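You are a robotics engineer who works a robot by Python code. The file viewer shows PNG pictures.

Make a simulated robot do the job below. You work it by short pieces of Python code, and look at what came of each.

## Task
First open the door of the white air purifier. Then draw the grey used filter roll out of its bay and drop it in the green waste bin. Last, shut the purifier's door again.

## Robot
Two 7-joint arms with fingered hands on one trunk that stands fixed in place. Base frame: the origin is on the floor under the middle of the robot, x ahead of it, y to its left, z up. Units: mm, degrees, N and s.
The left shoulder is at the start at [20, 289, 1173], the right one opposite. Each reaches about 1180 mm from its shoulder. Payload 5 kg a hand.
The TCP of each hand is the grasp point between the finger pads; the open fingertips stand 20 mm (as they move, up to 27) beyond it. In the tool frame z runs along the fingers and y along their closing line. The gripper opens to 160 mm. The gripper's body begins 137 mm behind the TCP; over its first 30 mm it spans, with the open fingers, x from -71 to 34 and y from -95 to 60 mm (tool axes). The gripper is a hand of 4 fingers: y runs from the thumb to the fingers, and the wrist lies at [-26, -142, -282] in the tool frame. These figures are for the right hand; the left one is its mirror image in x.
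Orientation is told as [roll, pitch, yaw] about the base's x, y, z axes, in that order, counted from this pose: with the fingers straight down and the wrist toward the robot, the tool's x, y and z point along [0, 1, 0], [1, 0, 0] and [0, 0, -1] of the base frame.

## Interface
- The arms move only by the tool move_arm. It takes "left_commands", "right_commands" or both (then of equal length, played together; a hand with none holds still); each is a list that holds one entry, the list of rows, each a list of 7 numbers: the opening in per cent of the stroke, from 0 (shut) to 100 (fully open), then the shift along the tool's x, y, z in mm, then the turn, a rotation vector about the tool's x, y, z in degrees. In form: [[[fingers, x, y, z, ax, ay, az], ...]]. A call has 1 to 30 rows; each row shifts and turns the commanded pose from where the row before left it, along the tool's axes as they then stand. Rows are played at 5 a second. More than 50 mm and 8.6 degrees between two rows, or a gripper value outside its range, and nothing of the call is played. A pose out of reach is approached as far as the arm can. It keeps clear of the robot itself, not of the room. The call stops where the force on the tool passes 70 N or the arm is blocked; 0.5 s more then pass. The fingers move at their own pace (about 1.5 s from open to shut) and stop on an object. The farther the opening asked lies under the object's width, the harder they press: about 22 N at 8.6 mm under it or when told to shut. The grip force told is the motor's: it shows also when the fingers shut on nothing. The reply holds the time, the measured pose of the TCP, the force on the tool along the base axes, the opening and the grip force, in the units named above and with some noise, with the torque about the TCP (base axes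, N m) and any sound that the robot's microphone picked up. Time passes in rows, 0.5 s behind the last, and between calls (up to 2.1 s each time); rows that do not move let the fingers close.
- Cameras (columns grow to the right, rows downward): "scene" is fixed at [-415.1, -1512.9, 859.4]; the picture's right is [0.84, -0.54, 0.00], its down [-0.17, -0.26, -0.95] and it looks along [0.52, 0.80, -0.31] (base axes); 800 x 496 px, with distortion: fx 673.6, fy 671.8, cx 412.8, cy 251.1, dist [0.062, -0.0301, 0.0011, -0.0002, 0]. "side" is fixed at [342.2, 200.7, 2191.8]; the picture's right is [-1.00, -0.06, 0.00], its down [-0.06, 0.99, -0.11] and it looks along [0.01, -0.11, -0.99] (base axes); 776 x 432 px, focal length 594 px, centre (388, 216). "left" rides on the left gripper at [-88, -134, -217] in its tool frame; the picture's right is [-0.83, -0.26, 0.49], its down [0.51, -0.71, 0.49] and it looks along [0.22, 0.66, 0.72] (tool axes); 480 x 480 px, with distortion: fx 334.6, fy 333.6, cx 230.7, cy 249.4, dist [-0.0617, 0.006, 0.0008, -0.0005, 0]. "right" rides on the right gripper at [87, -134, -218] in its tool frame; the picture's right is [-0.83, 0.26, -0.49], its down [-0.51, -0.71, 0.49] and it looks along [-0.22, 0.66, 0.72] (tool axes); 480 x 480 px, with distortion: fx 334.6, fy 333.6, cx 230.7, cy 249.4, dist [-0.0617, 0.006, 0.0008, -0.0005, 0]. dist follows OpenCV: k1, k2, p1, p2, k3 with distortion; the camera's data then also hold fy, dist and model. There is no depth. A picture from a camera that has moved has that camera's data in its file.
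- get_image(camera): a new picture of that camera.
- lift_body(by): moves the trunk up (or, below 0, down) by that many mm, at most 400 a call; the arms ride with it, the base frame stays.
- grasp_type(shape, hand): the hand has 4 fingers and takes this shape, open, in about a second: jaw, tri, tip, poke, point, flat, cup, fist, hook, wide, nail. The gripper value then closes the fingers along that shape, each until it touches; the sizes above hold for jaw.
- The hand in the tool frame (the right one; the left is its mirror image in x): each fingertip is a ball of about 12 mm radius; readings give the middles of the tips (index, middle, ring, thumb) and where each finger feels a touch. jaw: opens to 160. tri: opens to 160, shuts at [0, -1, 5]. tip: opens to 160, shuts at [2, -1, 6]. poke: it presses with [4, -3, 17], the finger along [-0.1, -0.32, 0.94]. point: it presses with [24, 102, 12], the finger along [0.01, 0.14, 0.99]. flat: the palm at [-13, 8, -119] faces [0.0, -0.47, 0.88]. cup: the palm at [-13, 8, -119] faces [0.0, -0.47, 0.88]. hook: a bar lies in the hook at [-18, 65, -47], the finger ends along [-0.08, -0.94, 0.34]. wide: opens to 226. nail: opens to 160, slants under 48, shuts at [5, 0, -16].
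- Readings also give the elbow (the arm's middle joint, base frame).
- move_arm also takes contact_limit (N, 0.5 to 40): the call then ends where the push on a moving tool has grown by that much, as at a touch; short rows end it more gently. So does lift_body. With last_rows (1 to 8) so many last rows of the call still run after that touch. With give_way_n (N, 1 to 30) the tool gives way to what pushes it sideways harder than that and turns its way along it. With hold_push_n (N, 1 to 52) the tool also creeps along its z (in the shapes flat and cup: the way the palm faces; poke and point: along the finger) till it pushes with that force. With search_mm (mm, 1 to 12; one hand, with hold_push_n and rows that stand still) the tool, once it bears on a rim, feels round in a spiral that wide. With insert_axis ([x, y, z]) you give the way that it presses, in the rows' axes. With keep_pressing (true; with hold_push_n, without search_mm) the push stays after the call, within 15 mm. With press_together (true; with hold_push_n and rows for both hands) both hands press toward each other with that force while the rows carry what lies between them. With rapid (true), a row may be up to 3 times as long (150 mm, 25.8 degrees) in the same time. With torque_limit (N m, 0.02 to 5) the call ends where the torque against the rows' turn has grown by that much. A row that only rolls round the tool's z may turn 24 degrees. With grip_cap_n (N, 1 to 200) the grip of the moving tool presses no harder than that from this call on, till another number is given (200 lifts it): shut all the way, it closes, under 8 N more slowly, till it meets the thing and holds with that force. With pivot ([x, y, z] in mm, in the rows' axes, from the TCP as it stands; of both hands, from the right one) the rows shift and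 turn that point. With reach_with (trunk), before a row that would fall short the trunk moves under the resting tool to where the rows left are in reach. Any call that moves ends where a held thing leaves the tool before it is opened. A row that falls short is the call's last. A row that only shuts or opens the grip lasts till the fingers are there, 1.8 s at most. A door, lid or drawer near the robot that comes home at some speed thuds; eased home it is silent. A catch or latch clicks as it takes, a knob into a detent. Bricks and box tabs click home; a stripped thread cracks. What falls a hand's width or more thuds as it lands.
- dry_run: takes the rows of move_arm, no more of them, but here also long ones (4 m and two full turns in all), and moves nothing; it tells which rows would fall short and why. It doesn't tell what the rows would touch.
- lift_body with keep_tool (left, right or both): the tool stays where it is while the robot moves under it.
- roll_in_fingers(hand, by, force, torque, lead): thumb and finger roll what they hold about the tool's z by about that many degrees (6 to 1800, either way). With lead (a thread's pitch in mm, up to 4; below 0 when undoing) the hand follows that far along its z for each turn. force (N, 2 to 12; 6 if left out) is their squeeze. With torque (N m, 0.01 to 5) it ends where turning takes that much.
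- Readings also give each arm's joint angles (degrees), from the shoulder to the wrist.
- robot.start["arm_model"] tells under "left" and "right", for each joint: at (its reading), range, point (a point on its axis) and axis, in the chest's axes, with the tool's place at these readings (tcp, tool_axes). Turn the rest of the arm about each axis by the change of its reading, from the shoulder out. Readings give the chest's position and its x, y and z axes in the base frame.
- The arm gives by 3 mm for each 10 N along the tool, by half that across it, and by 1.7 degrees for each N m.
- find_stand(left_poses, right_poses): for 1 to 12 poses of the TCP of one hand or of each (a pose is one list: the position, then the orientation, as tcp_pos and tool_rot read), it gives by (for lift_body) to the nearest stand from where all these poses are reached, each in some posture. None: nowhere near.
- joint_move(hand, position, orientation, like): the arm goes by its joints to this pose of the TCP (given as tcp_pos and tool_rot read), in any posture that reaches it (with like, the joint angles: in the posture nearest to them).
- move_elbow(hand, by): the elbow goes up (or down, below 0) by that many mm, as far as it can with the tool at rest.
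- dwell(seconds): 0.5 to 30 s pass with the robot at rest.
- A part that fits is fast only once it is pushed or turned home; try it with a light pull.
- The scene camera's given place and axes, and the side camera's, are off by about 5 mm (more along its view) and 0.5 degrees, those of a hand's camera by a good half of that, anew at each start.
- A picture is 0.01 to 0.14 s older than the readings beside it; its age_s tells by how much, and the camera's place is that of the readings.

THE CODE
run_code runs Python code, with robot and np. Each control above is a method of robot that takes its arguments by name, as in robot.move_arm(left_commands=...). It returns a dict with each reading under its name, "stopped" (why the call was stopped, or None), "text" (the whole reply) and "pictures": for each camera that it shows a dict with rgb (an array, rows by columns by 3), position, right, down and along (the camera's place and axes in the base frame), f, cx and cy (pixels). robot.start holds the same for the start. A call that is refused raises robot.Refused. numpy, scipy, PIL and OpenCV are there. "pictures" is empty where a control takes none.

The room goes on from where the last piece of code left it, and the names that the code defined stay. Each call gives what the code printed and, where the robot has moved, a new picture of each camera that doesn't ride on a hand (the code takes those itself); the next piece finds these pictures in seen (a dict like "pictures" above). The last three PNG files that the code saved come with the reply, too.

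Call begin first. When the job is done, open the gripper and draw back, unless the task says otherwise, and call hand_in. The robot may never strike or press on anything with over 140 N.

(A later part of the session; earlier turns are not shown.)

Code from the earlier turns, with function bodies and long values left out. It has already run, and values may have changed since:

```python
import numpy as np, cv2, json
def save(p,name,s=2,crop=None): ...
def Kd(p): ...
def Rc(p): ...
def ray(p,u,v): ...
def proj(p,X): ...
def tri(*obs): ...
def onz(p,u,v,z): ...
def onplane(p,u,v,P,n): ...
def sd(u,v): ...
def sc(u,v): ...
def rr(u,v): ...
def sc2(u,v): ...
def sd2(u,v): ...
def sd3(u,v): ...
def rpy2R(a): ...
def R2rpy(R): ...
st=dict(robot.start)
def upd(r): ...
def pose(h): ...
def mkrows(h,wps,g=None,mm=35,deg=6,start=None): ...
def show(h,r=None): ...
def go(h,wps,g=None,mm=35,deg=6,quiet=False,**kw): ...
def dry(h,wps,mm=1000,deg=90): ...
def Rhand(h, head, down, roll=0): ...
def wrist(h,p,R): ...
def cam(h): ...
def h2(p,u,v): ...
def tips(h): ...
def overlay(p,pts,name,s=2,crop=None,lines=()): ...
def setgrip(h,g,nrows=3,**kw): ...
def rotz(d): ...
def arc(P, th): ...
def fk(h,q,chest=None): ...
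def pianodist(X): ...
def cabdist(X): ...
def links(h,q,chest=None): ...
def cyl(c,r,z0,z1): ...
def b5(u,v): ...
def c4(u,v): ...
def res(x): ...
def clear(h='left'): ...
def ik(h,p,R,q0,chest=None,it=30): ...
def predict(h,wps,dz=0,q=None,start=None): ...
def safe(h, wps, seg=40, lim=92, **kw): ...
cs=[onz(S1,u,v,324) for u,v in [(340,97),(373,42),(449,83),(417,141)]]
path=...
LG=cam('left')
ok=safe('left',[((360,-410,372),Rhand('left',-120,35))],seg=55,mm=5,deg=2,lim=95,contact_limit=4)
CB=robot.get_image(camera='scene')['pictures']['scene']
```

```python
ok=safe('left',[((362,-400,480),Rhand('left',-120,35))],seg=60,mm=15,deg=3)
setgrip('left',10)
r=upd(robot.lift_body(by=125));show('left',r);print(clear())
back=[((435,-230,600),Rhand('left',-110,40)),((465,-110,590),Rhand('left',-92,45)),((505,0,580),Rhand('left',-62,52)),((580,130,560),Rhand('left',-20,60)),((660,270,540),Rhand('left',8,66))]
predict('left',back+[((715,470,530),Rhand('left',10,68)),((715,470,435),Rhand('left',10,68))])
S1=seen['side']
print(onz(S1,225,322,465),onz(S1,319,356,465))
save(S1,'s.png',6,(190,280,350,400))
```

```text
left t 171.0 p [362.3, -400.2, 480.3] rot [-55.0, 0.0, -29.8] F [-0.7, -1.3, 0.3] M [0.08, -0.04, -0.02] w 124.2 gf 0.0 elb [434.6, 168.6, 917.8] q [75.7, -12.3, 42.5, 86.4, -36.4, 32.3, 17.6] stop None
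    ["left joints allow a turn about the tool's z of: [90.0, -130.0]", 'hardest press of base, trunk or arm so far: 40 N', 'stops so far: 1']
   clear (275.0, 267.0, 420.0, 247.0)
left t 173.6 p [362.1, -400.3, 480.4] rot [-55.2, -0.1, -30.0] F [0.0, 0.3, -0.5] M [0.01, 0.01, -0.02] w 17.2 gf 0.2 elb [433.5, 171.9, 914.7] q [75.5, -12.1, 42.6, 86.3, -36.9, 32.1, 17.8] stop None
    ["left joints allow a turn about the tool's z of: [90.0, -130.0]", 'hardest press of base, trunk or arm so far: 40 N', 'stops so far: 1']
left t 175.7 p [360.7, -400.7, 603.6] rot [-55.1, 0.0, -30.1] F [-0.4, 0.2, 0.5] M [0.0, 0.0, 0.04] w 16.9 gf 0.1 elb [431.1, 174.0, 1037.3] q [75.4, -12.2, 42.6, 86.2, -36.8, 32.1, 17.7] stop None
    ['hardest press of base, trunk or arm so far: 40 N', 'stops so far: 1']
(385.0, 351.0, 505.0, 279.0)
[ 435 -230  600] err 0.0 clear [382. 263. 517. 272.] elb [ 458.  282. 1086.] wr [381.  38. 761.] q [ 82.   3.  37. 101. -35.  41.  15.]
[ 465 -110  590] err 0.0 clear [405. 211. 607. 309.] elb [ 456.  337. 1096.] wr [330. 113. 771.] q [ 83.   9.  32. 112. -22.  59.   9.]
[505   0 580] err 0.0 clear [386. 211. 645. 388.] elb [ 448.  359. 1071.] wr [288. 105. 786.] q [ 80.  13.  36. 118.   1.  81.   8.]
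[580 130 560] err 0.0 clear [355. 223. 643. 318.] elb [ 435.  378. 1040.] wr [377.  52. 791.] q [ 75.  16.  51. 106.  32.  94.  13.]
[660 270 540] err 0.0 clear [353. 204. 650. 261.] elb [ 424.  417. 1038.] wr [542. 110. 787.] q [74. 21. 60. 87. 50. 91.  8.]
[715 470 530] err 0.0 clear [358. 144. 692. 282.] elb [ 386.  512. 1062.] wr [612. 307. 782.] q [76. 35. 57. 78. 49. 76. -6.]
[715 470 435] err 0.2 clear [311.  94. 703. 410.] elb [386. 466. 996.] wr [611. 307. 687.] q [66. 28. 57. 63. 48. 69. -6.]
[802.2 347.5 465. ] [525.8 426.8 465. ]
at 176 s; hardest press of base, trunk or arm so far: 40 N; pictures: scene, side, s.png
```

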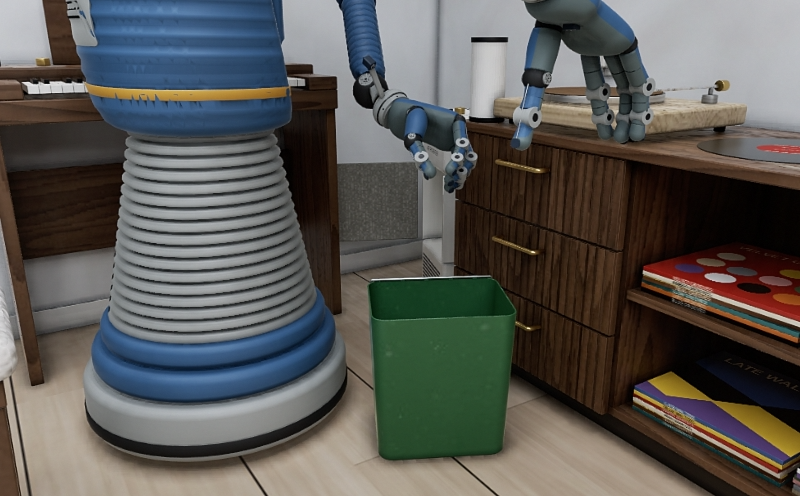

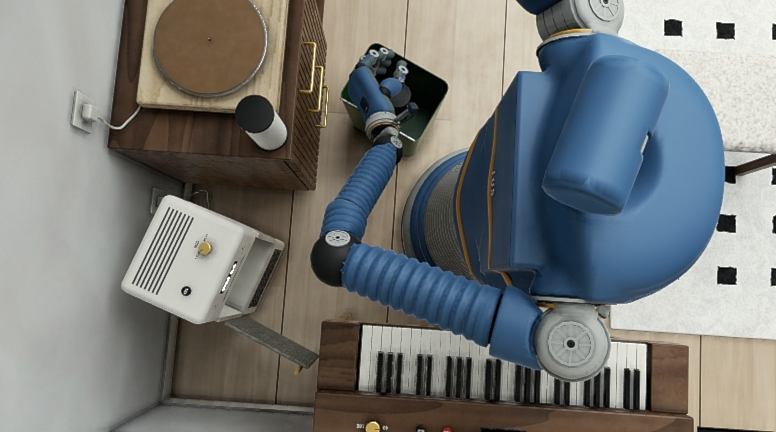

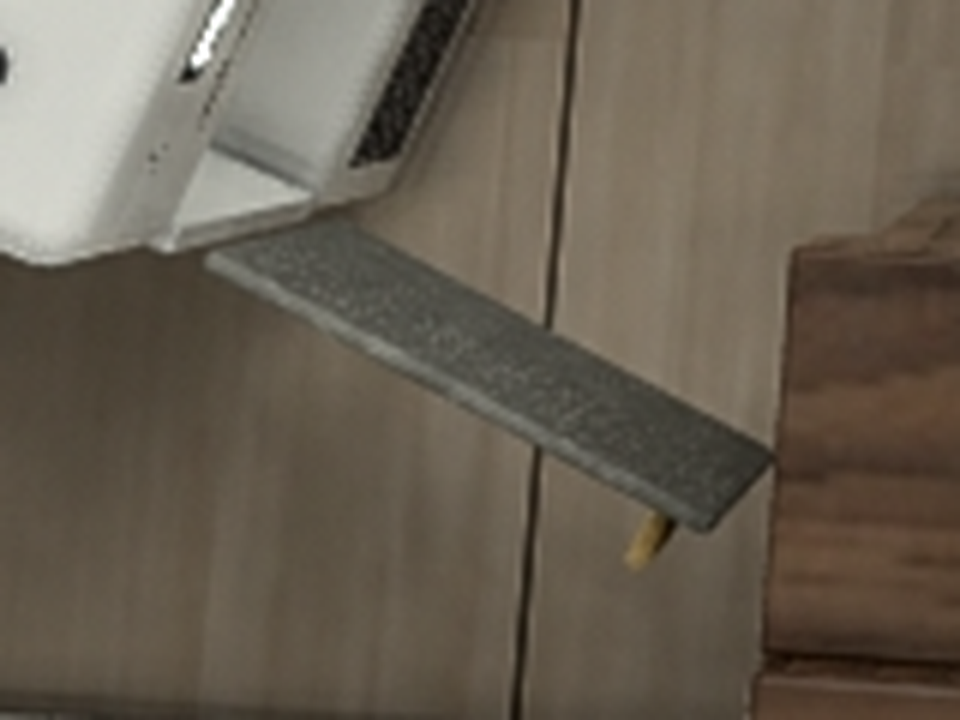

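```python
ok=safe('left',back[:4],seg=70,mm=20,deg=4,lim=110)
if ok:
    r=upd(robot.grasp_type(shape='tri',hand='left'))
    setgrip('left',60)
    r=upd(robot.move_elbow(hand='left',by=40));show('left',r);print(clear())
    ok=safe('left',[((660,270,540),Rhand('left',5,64)),((690,405,520),Rhand('left',3,66))],seg=70,mm=20,deg=4,lim=110)
LG=cam('left');overlay(LG,[],'l.png',2,None,[np.array([[795,356,465],[551,467,465]])]);print(tips('left'))
```

```text
left t 179.6 p [434.0, -229.4, 598.6] rot [-50.4, 0.5, -20.2] F [0.1, -0.9, -0.5] M [-0.01, 0.0, 0.0] w 16.9 gf 0.1 elb [456.5, 288.6, 1086.8] q [82.5, 2.4, 36.3, 101.8, -34.5, 41.5, 15.0] stop None
    ["left joints allow a turn about the tool's z of: [190.0, -70.0]", 'hardest press of base, trunk or arm so far: 40 N', 'stops so far: 1']
   clear (403.0, 263.0, 600.0, 301.0)
left t 182.1 p [462.4, -109.8, 588.6] rot [-45.2, 0.1, -2.0] F [1.0, 0.7, -0.4] M [-0.03, -0.01, -0.02] w 16.9 gf 0.0 elb [461.2, 338.6, 1092.1] q [83.6, 8.6, 31.4, 113.3, -21.9, 60.4, 9.6] stop None
    ["left joints allow a turn about the tool's z of: [250.0, -350.0]", 'hardest press of base, trunk or arm so far: 40 N', 'stops so far: 1']
   clear (410.0, 211.0, 640.0, 385.0)
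left t 184.9 p [503.9, -1.0, 579.4] rot [-38.3, 0.1, 28.3] F [0.4, -0.1, -0.1] M [-0.06, 0.0, -0.04] w 16.9 gf 0.0 elb [451.9, 359.3, 1070.0] q [80.5, 11.6, 35.8, 118.6, 1.3, 82.8, 9.5] stop None
    ["left joints allow a turn about the tool's z of: [260.0, -360.0]", 'hardest press of base, trunk or arm so far: 40 N', 'stops so far: 1']
   clear (388.0, 221.0, 642.0, 418.0)
left t 189.0 p [582.3, 128.7, 560.2] rot [-29.9, 0.0, 69.8] F [-0.1, 0.1, 0.1] M [-0.01, 0.01, 0.0] w 16.9 gf 0.1 elb [437.1, 381.8, 1038.0] q [75.1, 15.3, 51.2, 106.6, 32.7, 94.9, 13.7] stop None
    ["left joints allow a turn about the tool's z of: [270.0, -240.0]", 'hardest press of base, trunk or arm so far: 40 N', 'stops so far: 1']
   clear (357.0, 241.0, 642.0, 322.0)
left t 191.7 p [582.3, 128.7, 560.2] rot [-29.9, 0.0, 69.8] F [-0.3, 0.9, -0.7] M [-0.05, 0.01, -0.04] w 96.4 gf 0.1 elb [437.1, 381.8, 1038.0] q [75.1, 15.3, 51.2, 106.6, 32.6, 94.9, 13.7] stop None
    ["left joints allow a turn about the tool's z of: [270.0, -240.0]", 'hardest press of base, trunk or arm so far: 40 N', 'stops so far: 1']
left t 192.8 p [582.8, 128.6, 559.6] rot [-30.2, 0.3, 70.1] F [-0.3, 0.6, -0.3] M [-0.03, -0.01, -0.04] w 96.5 gf 0.1 elb [457.0, 345.5, 1076.2] q [80.8, 10.2, 43.7, 106.6, 38.3, 90.1, 20.4] stop None
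    ['hardest press of base, trunk or arm so far: 40 N', 'stops so far: 1']
(392.0, 258.0, 633.0, 320.0)
left t 196.3 p [660.0, 270.5, 538.7] rot [-25.9, -0.1, 95.1] F [-0.4, 0.3, 1.2] M [-0.02, 0.01, 0.02] w 96.6 gf 0.1 elb [446.1, 401.3, 1076.0] q [80.4, 17.6, 48.1, 90.2, 54.0, 85.2, 15.6] stop None
    ["left joints allow a turn about the tool's z of: [290.0, -190.0]", 'hardest press of base, trunk or arm so far: 40 N', 'stops so far: 1']
   clear (395.0, 211.0, 678.0, 271.0)
left t 199.1 p [691.7, 402.3, 519.9] rot [-24.1, 0.1, 93.1] F [-0.5, -0.3, 0.0] M [-0.03, -0.02, -0.06] w 96.6 gf 0.0 elb [421.0, 478.1, 1092.0] q [82.3, 28.0, 43.2, 87.5, 49.4, 73.8, 6.8] stop None
    ["left joints allow a turn about the tool's z of: [320.0, -350.0]", 'hardest press of base, trunk or arm so far: 40 N', 'stops so far: 1']
   clear (409.0, 119.0, 752.0, 379.0)
[[704.7 462.7 520.2]
 [677.2 461.7 507.4]
 [615.3 387.  580.8]
 [697.4 340.7 515.4]]
at 199 s; hardest press of base, trunk or arm so far: 40 N; pictures: scene, side, l.png
```

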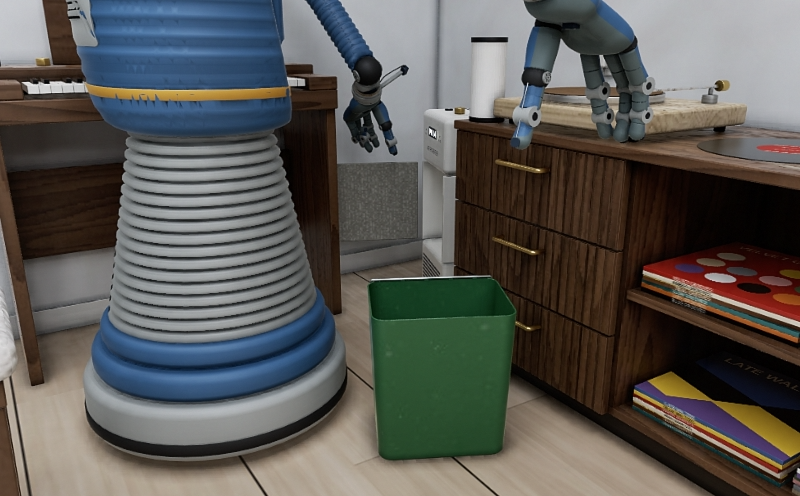

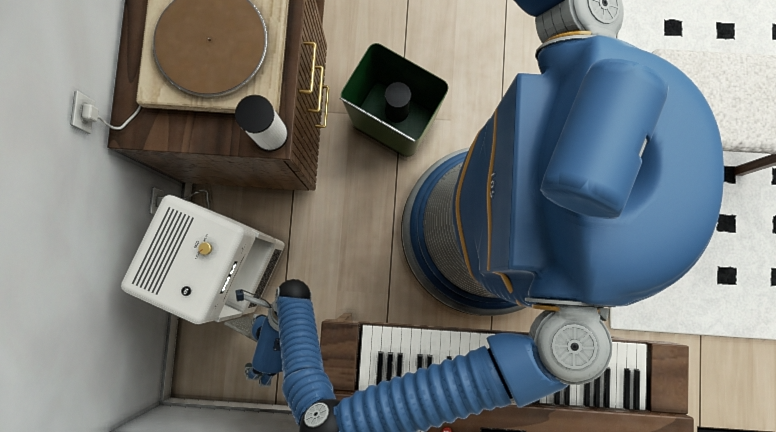

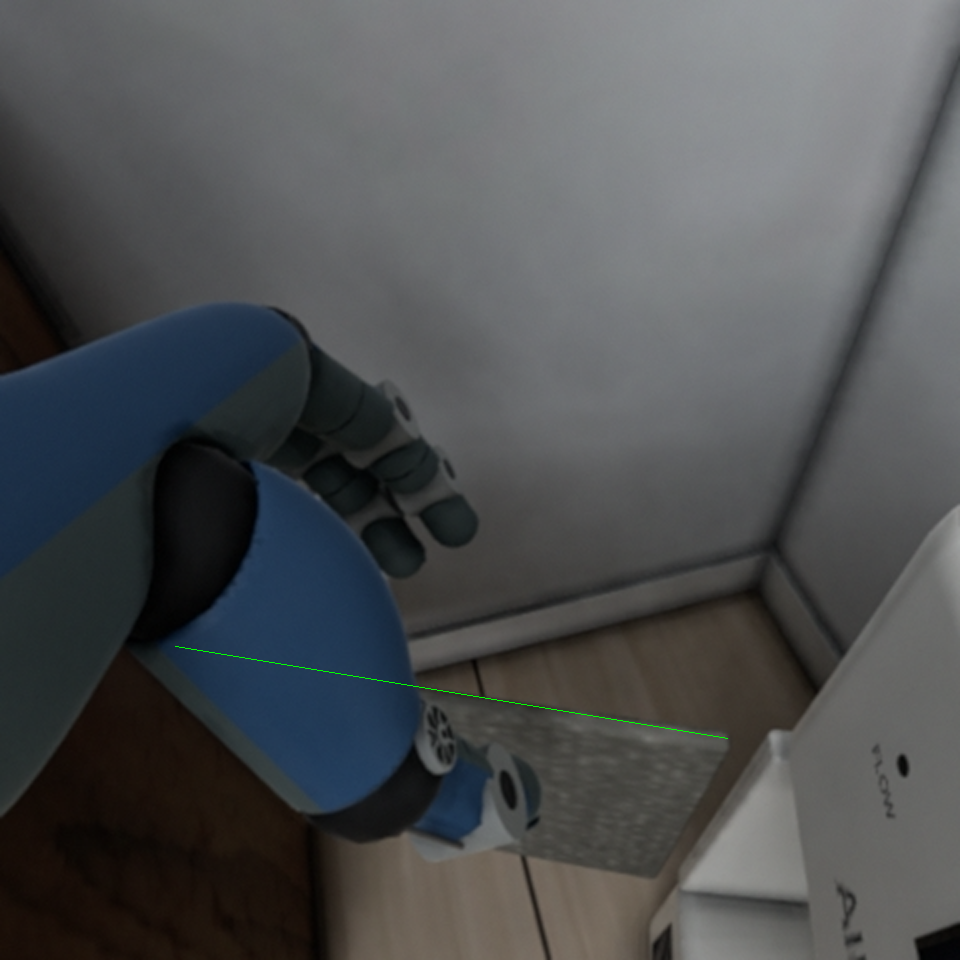

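```python
for i in range(3):
    r=upd(robot.move_elbow(hand='left',by=30));show('left',r);print(clear())
    if st['left_elbow'][1]<380: break
predict('left',[((698,400,438),Rhand('left',3,66))])
```

```text
left t 200.2 p [691.8, 402.5, 519.8] rot [-24.2, -0.1, 92.8] F [-0.7, 0.6, -0.4] M [0.01, -0.01, 0.03] w 96.6 gf 0.1 elb [435.8, 446.7, 1120.2] q [87.1, 23.1, 33.8, 88.1, 54.2, 68.3, 11.5] stop None
    ['hardest press of base, trunk or arm so far: 40 N', 'stops so far: 1']
(436.0, 117.0, 740.0, 379.0)
left t 201.5 p [692.2, 402.9, 519.6] rot [-24.1, 0.0, 93.0] F [-0.2, 0.2, 0.0] M [-0.01, 0.03, 0.03] w 96.6 gf 0.2 elb [456.7, 387.4, 1150.6] q [91.3, 14.4, 21.5, 87.4, 62.0, 59.3, 17.4] stop None
    ['hardest press of base, trunk or arm so far: 40 N', 'stops so far: 1']
(468.0, 118.0, 715.0, 379.0)
left t 202.5 p [692.3, 402.9, 519.2] rot [-24.1, 0.2, 93.0] F [-0.3, 0.3, 0.5] M [-0.01, -0.02, 0.0] w 96.6 gf 0.0 elb [465.2, 340.0, 1164.5] q [93.1, 7.6, 12.9, 87.0, 67.0, 52.0, 21.7] stop None
    ['hardest press of base, trunk or arm so far: 40 N', 'stops so far: 1']
(483.0, 117.0, 692.0, 380.0)
[698 400 438] err 0.2 clear [393.  87. 620. 358.] elb [ 455.  321. 1078.] wr [567. 251. 685.] q [81.  6. 13. 72. 69. 50. 17.]
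at 202 s; hardest press of base, trunk or arm so far: 40 N; pictures: scene, side
```

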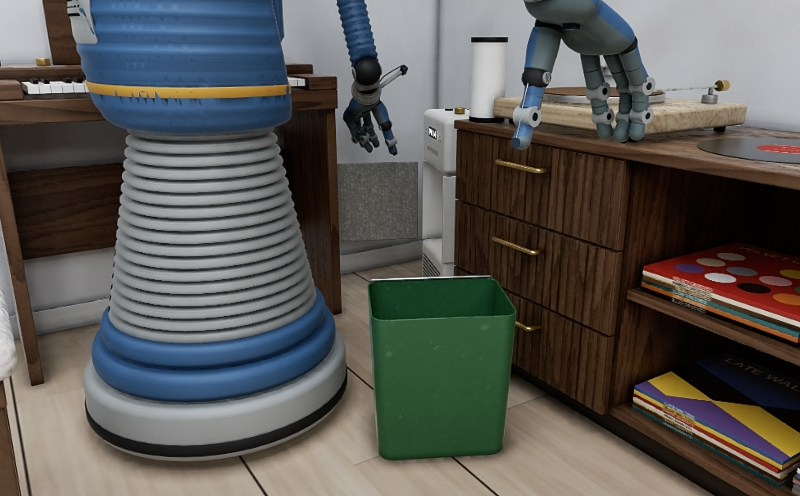

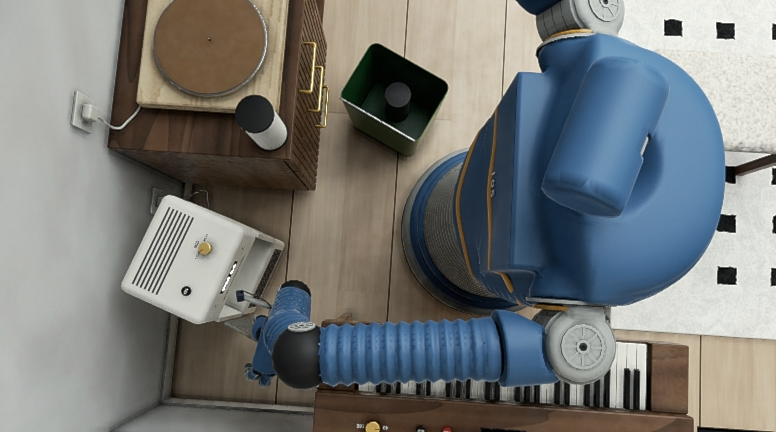

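```python
ok=safe('left',[((705,392,510),Rhand('left',12,66))],mm=10,deg=2,lim=100)
if ok: ok=safe('left',[((705,392,438),Rhand('left',12,66))],mm=5,deg=2,lim=100,contact_limit=4)
if ok: ok=safe('left',[((680,310,438),Rhand('left',10,65))],mm=5,deg=2,lim=100,contact_limit=6)
LG=cam('left');save(LG,'l.png')
```

```text
left t 203.9 p [703.4, 392.9, 509.8] rot [-23.6, -0.4, 102.0] F [-0.5, 0.7, -0.5] M [0.02, -0.03, 0.02] w 96.6 gf 0.2 elb [468.4, 325.8, 1143.0] q [89.9, 6.2, 16.8, 78.4, 79.3, 56.2, 15.8] stop None
    ["left joints allow a turn about the tool's z of: [280.0, -360.0]", 'hardest press of base, trunk or arm so far: 40 N', 'stops so far: 1']
   clear (458.0, 150.0, 665.0, 343.0)
left t 208.1 p [705.6, 393.2, 439.5] rot [-24.2, -0.5, 102.1] F [0.9, 0.5, -0.5] M [0.0, -0.06, -0.01] w 96.6 gf 0.1 elb [455.1, 315.1, 1067.6] q [80.3, 4.6, 16.9, 66.9, 79.0, 54.9, 14.3] stop None
    ["left joints allow a turn about the tool's z of: [300.0, -360.0]", 'hardest press of base, trunk or arm so far: 40 N', 'stops so far: 1']
   clear (384.0, 124.0, 607.0, 326.0)
left t 213.6 p [680.4, 311.2, 437.6] rot [-25.1, 0.1, 99.9] F [1.9, 1.2, 1.1] M [0.13, 0.02, 0.01] w 97.5 gf 0.0 elb [454.5, 268.1, 1068.8] q [80.8, -1.4, 17.6, 71.1, 78.4, 57.9, 20.9] stop None
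    ['left_touch: [-, [16.7, 52.0, 6.2], [50.2, 52.7, -56.1], -]', "left joints allow a turn about the tool's z of: [310.0, -360.0]", 'hardest press of base, trunk or arm so far: 40 N', 'stops so far: 1']
   clear (388.0, 166.0, 577.0, 258.0)
at 214 s; hardest press of base, trunk or arm so far: 40 N; pictures: scene, side, l.png
```

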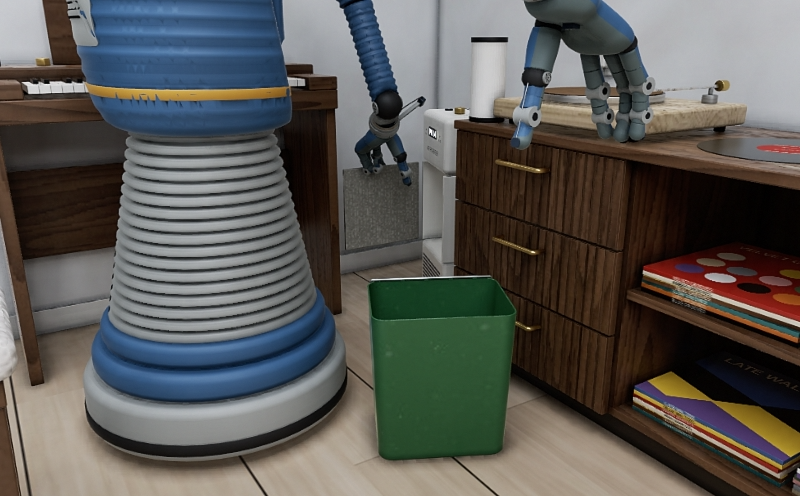

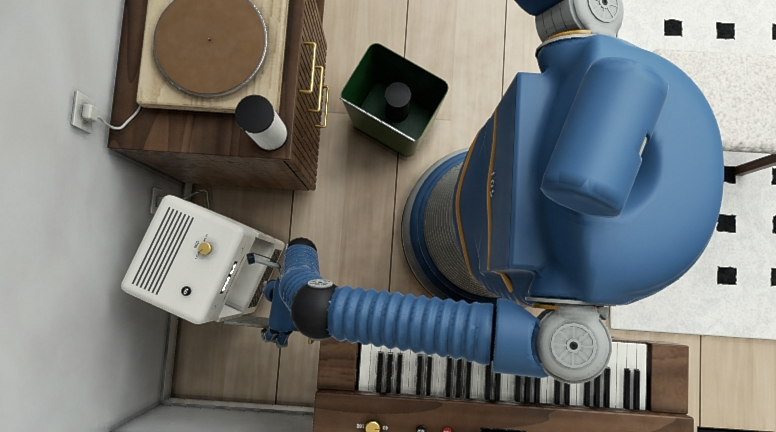

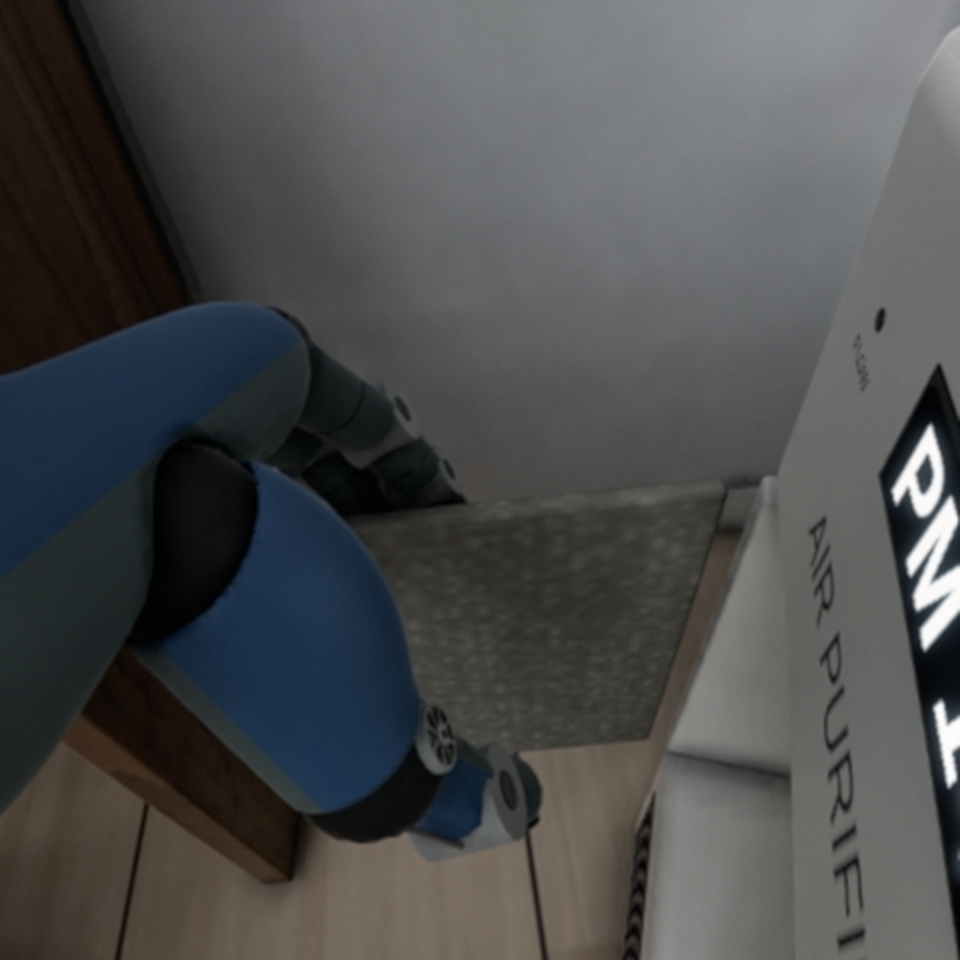

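```python
ok=safe('left',[((678,305,446),Rhand('left',10,65)),((668,245,446),Rhand('left',7,65)),((676,195,446),Rhand('left',4,65))],mm=5,deg=2,lim=100,contact_limit=6)
LG=cam('left');save(LG,'l.png');print(tips('left'))
```

```text
left t 214.9 p [678.3, 306.6, 445.7] rot [-25.2, 0.1, 100.2] F [0.9, 3.3, -3.3] M [0.02, -0.03, 0.2] w 97.9 gf 0.0 elb [455.6, 264.6, 1076.3] q [82.0, -1.6, 18.0, 72.8, 78.6, 58.6, 21.7] stop None
    ['left_touch: [-, [17.1, 52.5, 6.0], [52.9, 53.6, -50.7], -]', "left joints allow a turn about the tool's z of: [310.0, -360.0]", 'hardest press of base, trunk or arm so far: 40 N', 'stops so far: 1']
   clear (397.0, 173.0, 581.0, 254.0)
left t 216.5 p [677.4, 295.1, 445.6] rot [-25.2, -0.6, 100.1] F [3.3, 5.9, -3.1] M [0.26, -0.08, 0.53] w 99.4 gf 0.0 elb [455.0, 257.0, 1075.4] q [81.4, -2.6, 18.5, 71.8, 79.6, 59.9, 20.7] stop stopped in row 5 (left hand): the force on the tool changed by as much as was asked; the commanded pose now lies on the row's line, as far along as the tool got
    ['left_touch: [[-13.9, 51.2, 5.4], [16.2, 54.3, 5.7], [53.3, 51.1, -50.1], -]', "left joints allow a turn about the tool's z of: [300.0, -360.0]", 'hardest press of base, trunk or arm so far: 40 N', 'stops so far: 1', "stopped in row 5 (left hand): the force on the tool changed by as much as was asked; the commanded pose now lies on the row's line, as far along as the tool got"]
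ABORT (394.0, 183.0, 574.0, 241.0) 19.763982392220463
left t 216.5 p [677.4, 295.1, 445.6] rot [-25.2, -0.6, 100.1] F [3.3, 5.9, -3.1] M [0.26, -0.08, 0.53] w 99.4 gf 0.0 elb [455.0, 257.0, 1075.4] q [81.4, -2.6, 18.5, 71.8, 79.6, 59.9, 20.7] stop stopped in row 5 (left hand): the force on the tool changed by as much as was asked; the commanded pose now lies on the row's line, as far along as the tool got
    ['left_touch: [[-13.9, 51.2, 5.4], [16.2, 54.3, 5.7], [53.3, 51.1, -50.1], -]', "left joints allow a turn about the tool's z of: [300.0, -360.0]", 'hardest press of base, trunk or arm so far: 40 N', 'stops so far: 1', "stopped in row 5 (left hand): the force on the tool changed by as much as was asked; the commanded pose now lies on the row's line, as far along as the tool got"]
[[682.2 357.7 447.1]
 [655.3 355.4 433.4]
 [602.9 269.1 505.3]
 [690.7 234.7 440.4]]
at 216 s; hardest press of base, trunk or arm so far: 40 N; pictures: scene, side, l.png
```

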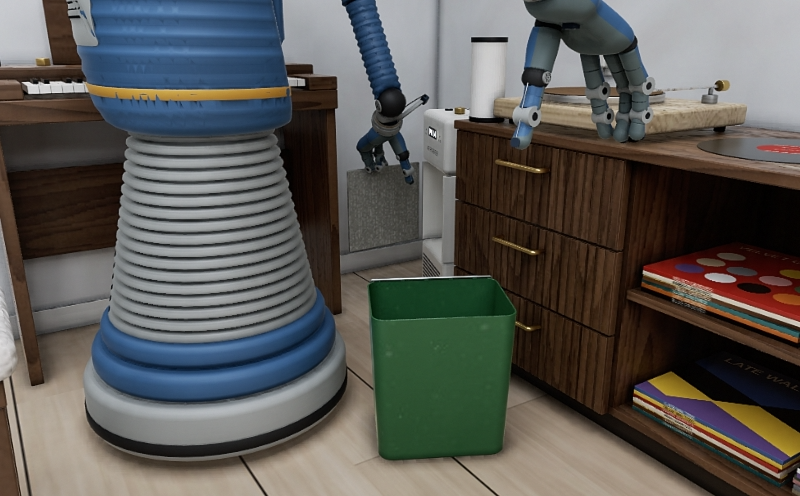

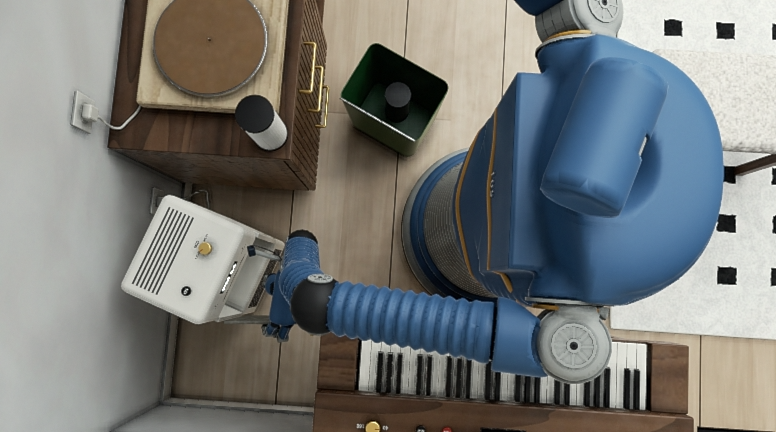

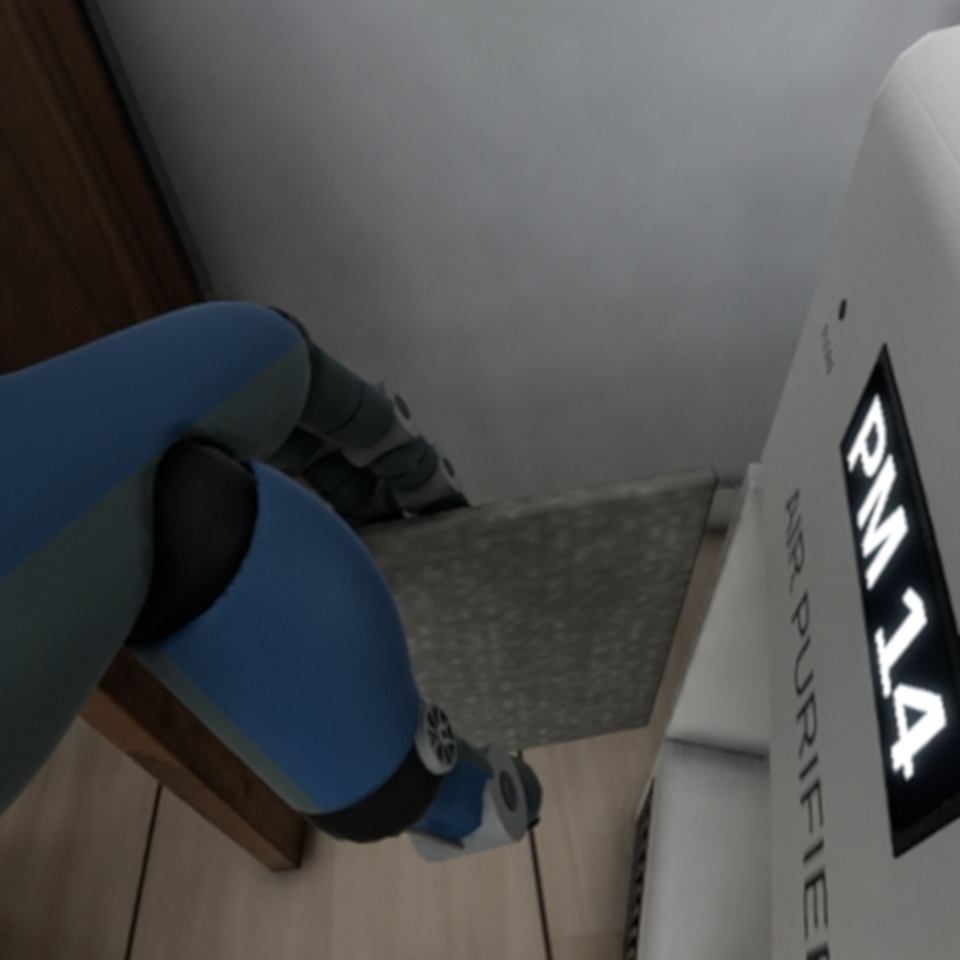

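```python
p,R=pose('left')
go('left',[(p+np.array([0,8,3]),R),(p+np.array([0,14,15]),R),(p+np.array([0,14,75]),R)],mm=5,contact_limit=10)
if not st['stopped']:
    r=upd(robot.grasp_type(shape='jaw',hand='left'))
    setgrip('left',60)
LG=cam('left');save(LG,'l.png');print(tips('left'))
S1=robot.get_image(camera='side')['pictures']['side'];save(S1,'s.png',6,(190,260,350,380))
CB=robot.get_image(camera='scene')['pictures']['scene'];save(CB,'c.png',5,(320,110,460,270))
```

```text
left t 220.5 p [674.1, 310.5, 519.9] rot [-25.1, 0.0, 99.1] F [-0.5, -0.6, 0.5] M [0.0, 0.0, -0.03] w 94.8 gf 0.1 elb [466.3, 281.0, 1150.3] q [91.6, 0.3, 18.7, 84.8, 77.9, 59.8, 23.5] stop None
    ["left joints allow a turn about the tool's z of: [300.0, -360.0]", 'hardest press of base, trunk or arm so far: 40 N', 'stops so far: 1']
left t 223.4 p [674.9, 310.7, 519.9] rot [-25.1, -0.1, 99.1] F [0.1, -0.7, -0.3] M [-0.01, -0.01, 0.01] w 96.5 gf 0.0 elb [467.9, 280.5, 1150.4] q [91.7, 0.3, 18.7, 84.9, 77.9, 59.8, 23.5] stop None
    ["left joints allow a turn about the tool's z of: [300.0, -360.0]", 'hardest press of base, trunk or arm so far: 40 N', 'stops so far: 1']
[[677.7 371.3 517.6]
 [650.6 368.1 507. ]
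 [622.6 364.  498.4]
 [686.7 251.3 515.4]]
at 223 s; hardest press of base, trunk or arm so far: 40 N; pictures: scene, side, l.png, s.png, c.png
```

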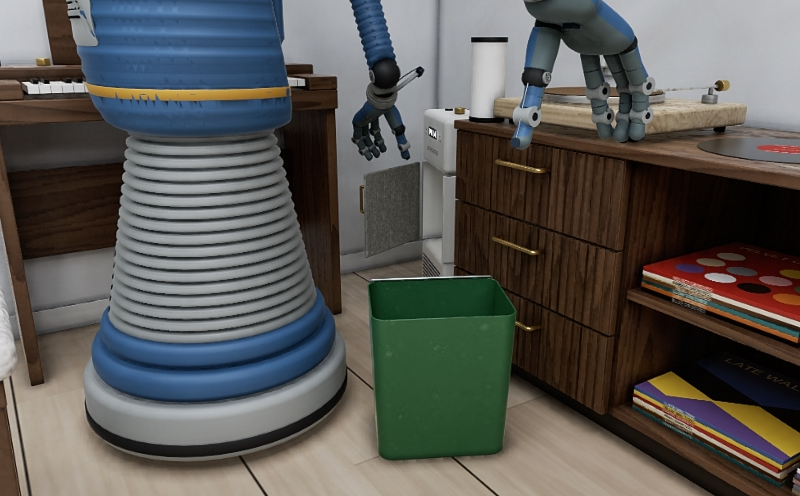

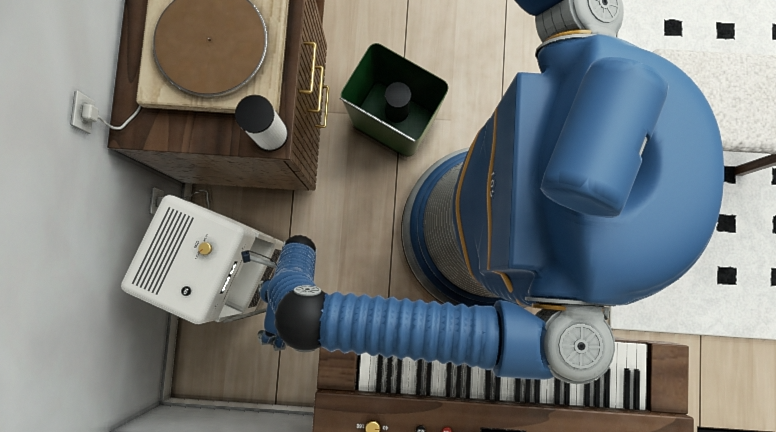

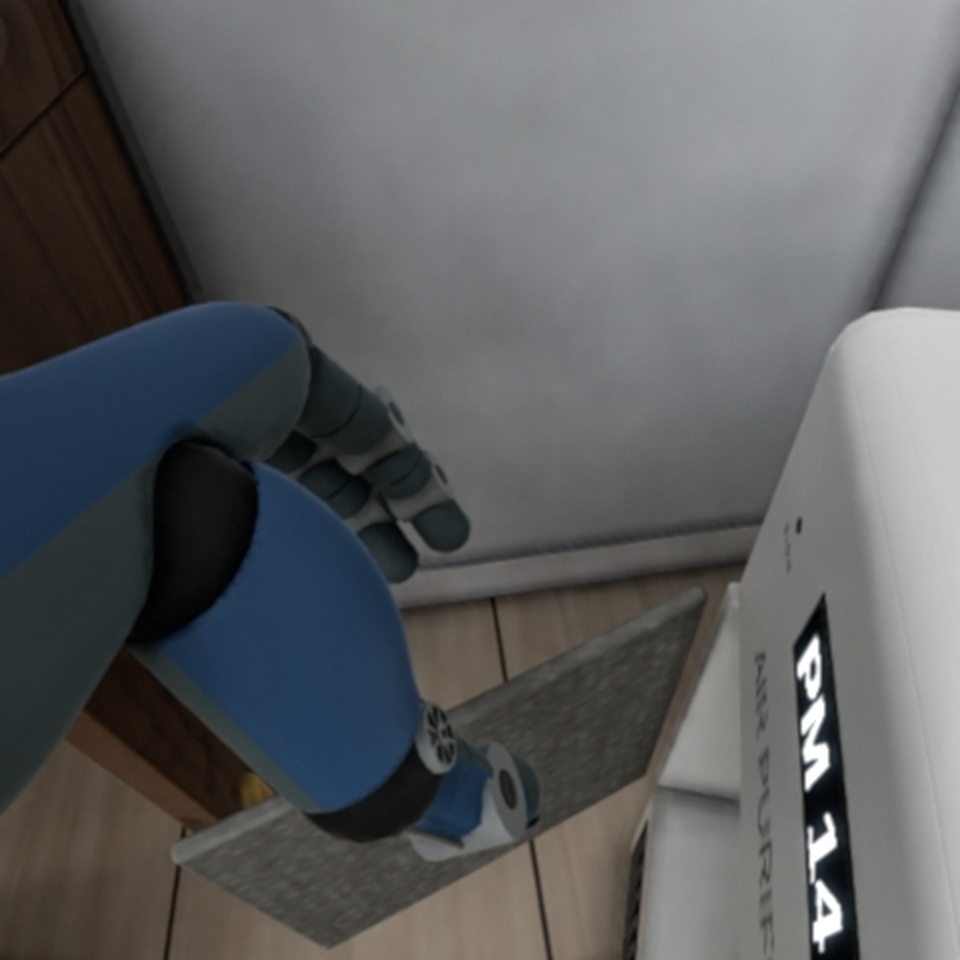

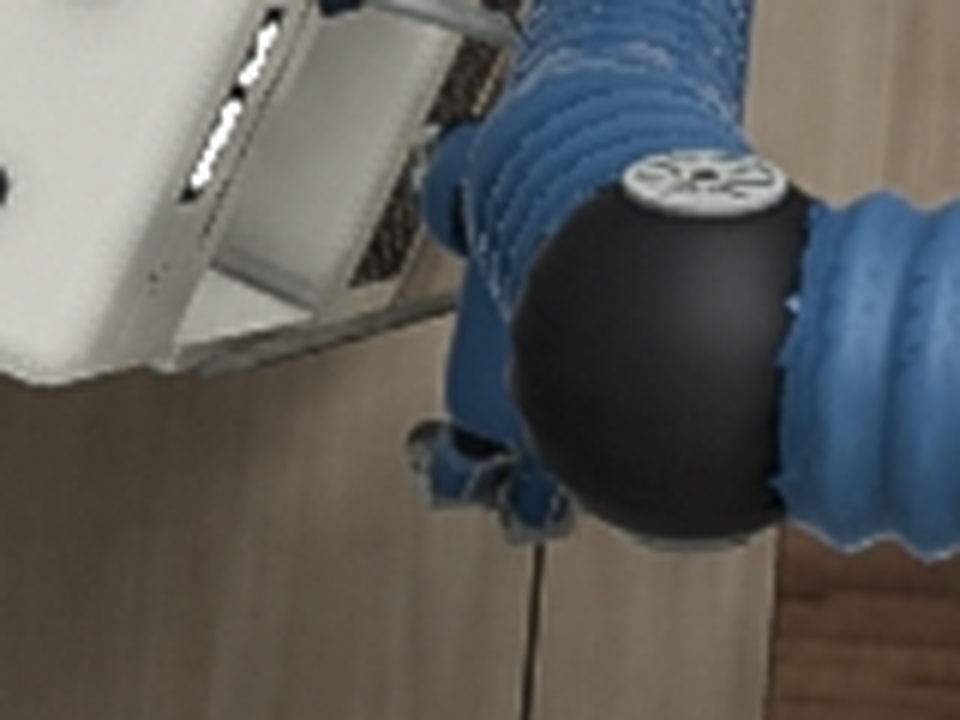

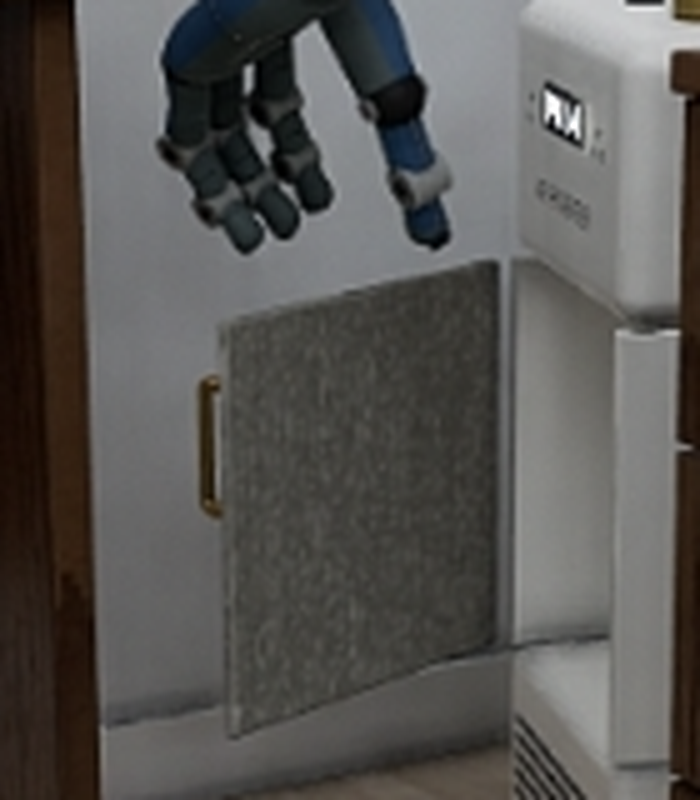

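```python
A_=onz(*h2(LG,178,853),466);B_=onz(*h2(LG,700,596),466)
d=A_-B_;print(A_,B_,np.linalg.norm(d),'open',-111-np.degrees(np.arctan2(d[1],d[0])))
mid=B_+d/np.linalg.norm(d)*140;print(mid)
ok=safe('left',[((mid[0],mid[1]-5,515),Rhand('left',10,65)),((mid[0],mid[1]-5,442),Rhand('left',10,65))],mm=5,deg=2,lim=100,contact_limit=4)
print(tips('left'))
LG=cam('left');save(LG,'l.png')
```

```text
[549.  259.7 466. ] [795.4 347.7 466. ] 261.6266509774771 open 49.32372134268758
[663.6 300.6 466. ]
left t 224.9 p [665.4, 293.4, 515.6] rot [-24.8, 0.2, 100.1] F [0.0, -0.1, 0.6] M [-0.01, -0.01, 0.02] w 96.5 gf 0.1 elb [468.9, 271.1, 1147.9] q [90.9, -0.9, 19.7, 84.7, 79.2, 61.0, 24.4] stop None
    ["left joints allow a turn about the tool's z of: [300.0, -360.0]", 'hardest press of base, trunk or arm so far: 40 N', 'stops so far: 1']
   clear (466.0, 204.0, 634.0, 267.0)
left t 229.3 p [664.7, 295.6, 441.6] rot [-24.8, 0.2, 100.2] F [0.1, -0.4, -0.9] M [-0.03, 0.0, -0.02] w 96.5 gf 0.0 elb [457.6, 262.2, 1075.2] q [81.6, -2.0, 18.7, 74.0, 78.2, 59.6, 22.8] stop None
    ["left joints allow a turn about the tool's z of: [300.0, -360.0]", 'hardest press of base, trunk or arm so far: 40 N', 'stops so far: 1']
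   clear (395.0, 177.0, 578.0, 247.0)
[[666.4 356.2 439. ]
 [639.3 352.5 428.4]
 [611.3 347.8 420. ]
 [677.7 236.4 437.4]]
at 229 s; hardest press of base, trunk or arm so far: 40 N; pictures: scene, side, l.png
```

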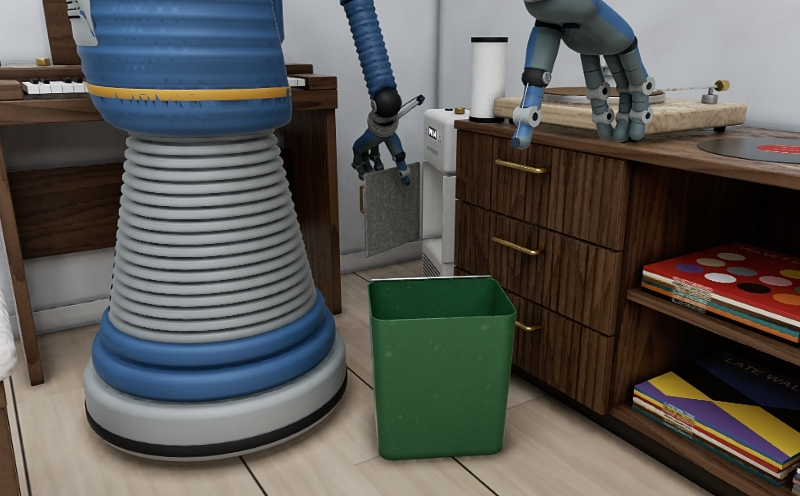

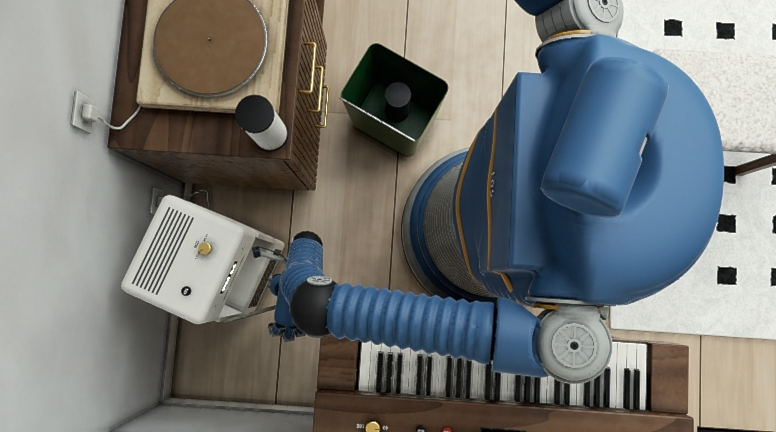

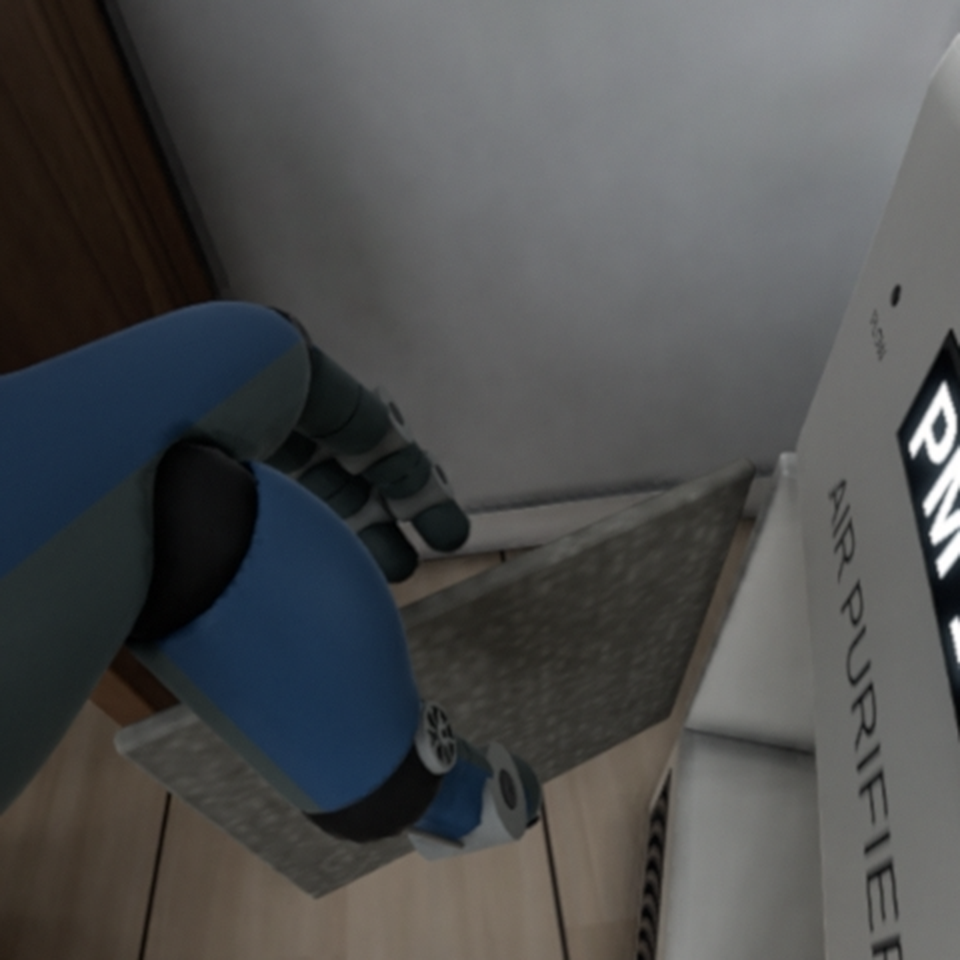

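```python
ok=safe('left',[((662,235,442),Rhand('left',10,64)),((670,177,442),Rhand('left',8,62))],seg=70,mm=5,deg=2,lim=100,contact_limit=6)
print(tips('left'))
LG=cam('left');save(LG,'l.png')
```

```text
left t 232.4 p [661.7, 235.3, 443.4] rot [-26.0, -0.4, 99.8] F [0.4, 0.1, -1.0] M [0.08, 0.0, 0.0] w 96.6 gf 0.0 elb [451.1, 224.2, 1063.7] q [79.9, -6.8, 20.9, 71.1, 80.1, 63.7, 23.4] stop None
    ["left joints allow a turn about the tool's z of: [290.0, -360.0]", 'hardest press of base, trunk or arm so far: 40 N', 'stops so far: 1']
   clear (390.0, 231.0, 546.0, 191.0)
left t 235.3 p [668.2, 177.6, 441.0] rot [-28.3, -0.1, 97.9] F [-0.7, -0.2, 0.8] M [0.04, -0.01, 0.0] w 96.6 gf 0.1 elb [438.1, 189.3, 1048.7] q [77.7, -11.2, 22.0, 66.6, 80.2, 66.0, 23.5] stop None
    ["left joints allow a turn about the tool's z of: [280.0, -360.0]", 'hardest press of base, trunk or arm so far: 40 N', 'stops so far: 1']
   clear (386.0, 271.0, 519.0, 149.0)
[[672.4 238.2 439.4]
 [645.9 235.6 427.3]
 [618.3 232.2 417.2]
 [679.  118.  436.6]]
at 235 s; hardest press of base, trunk or arm so far: 40 N; pictures: scene, side, l.png
```

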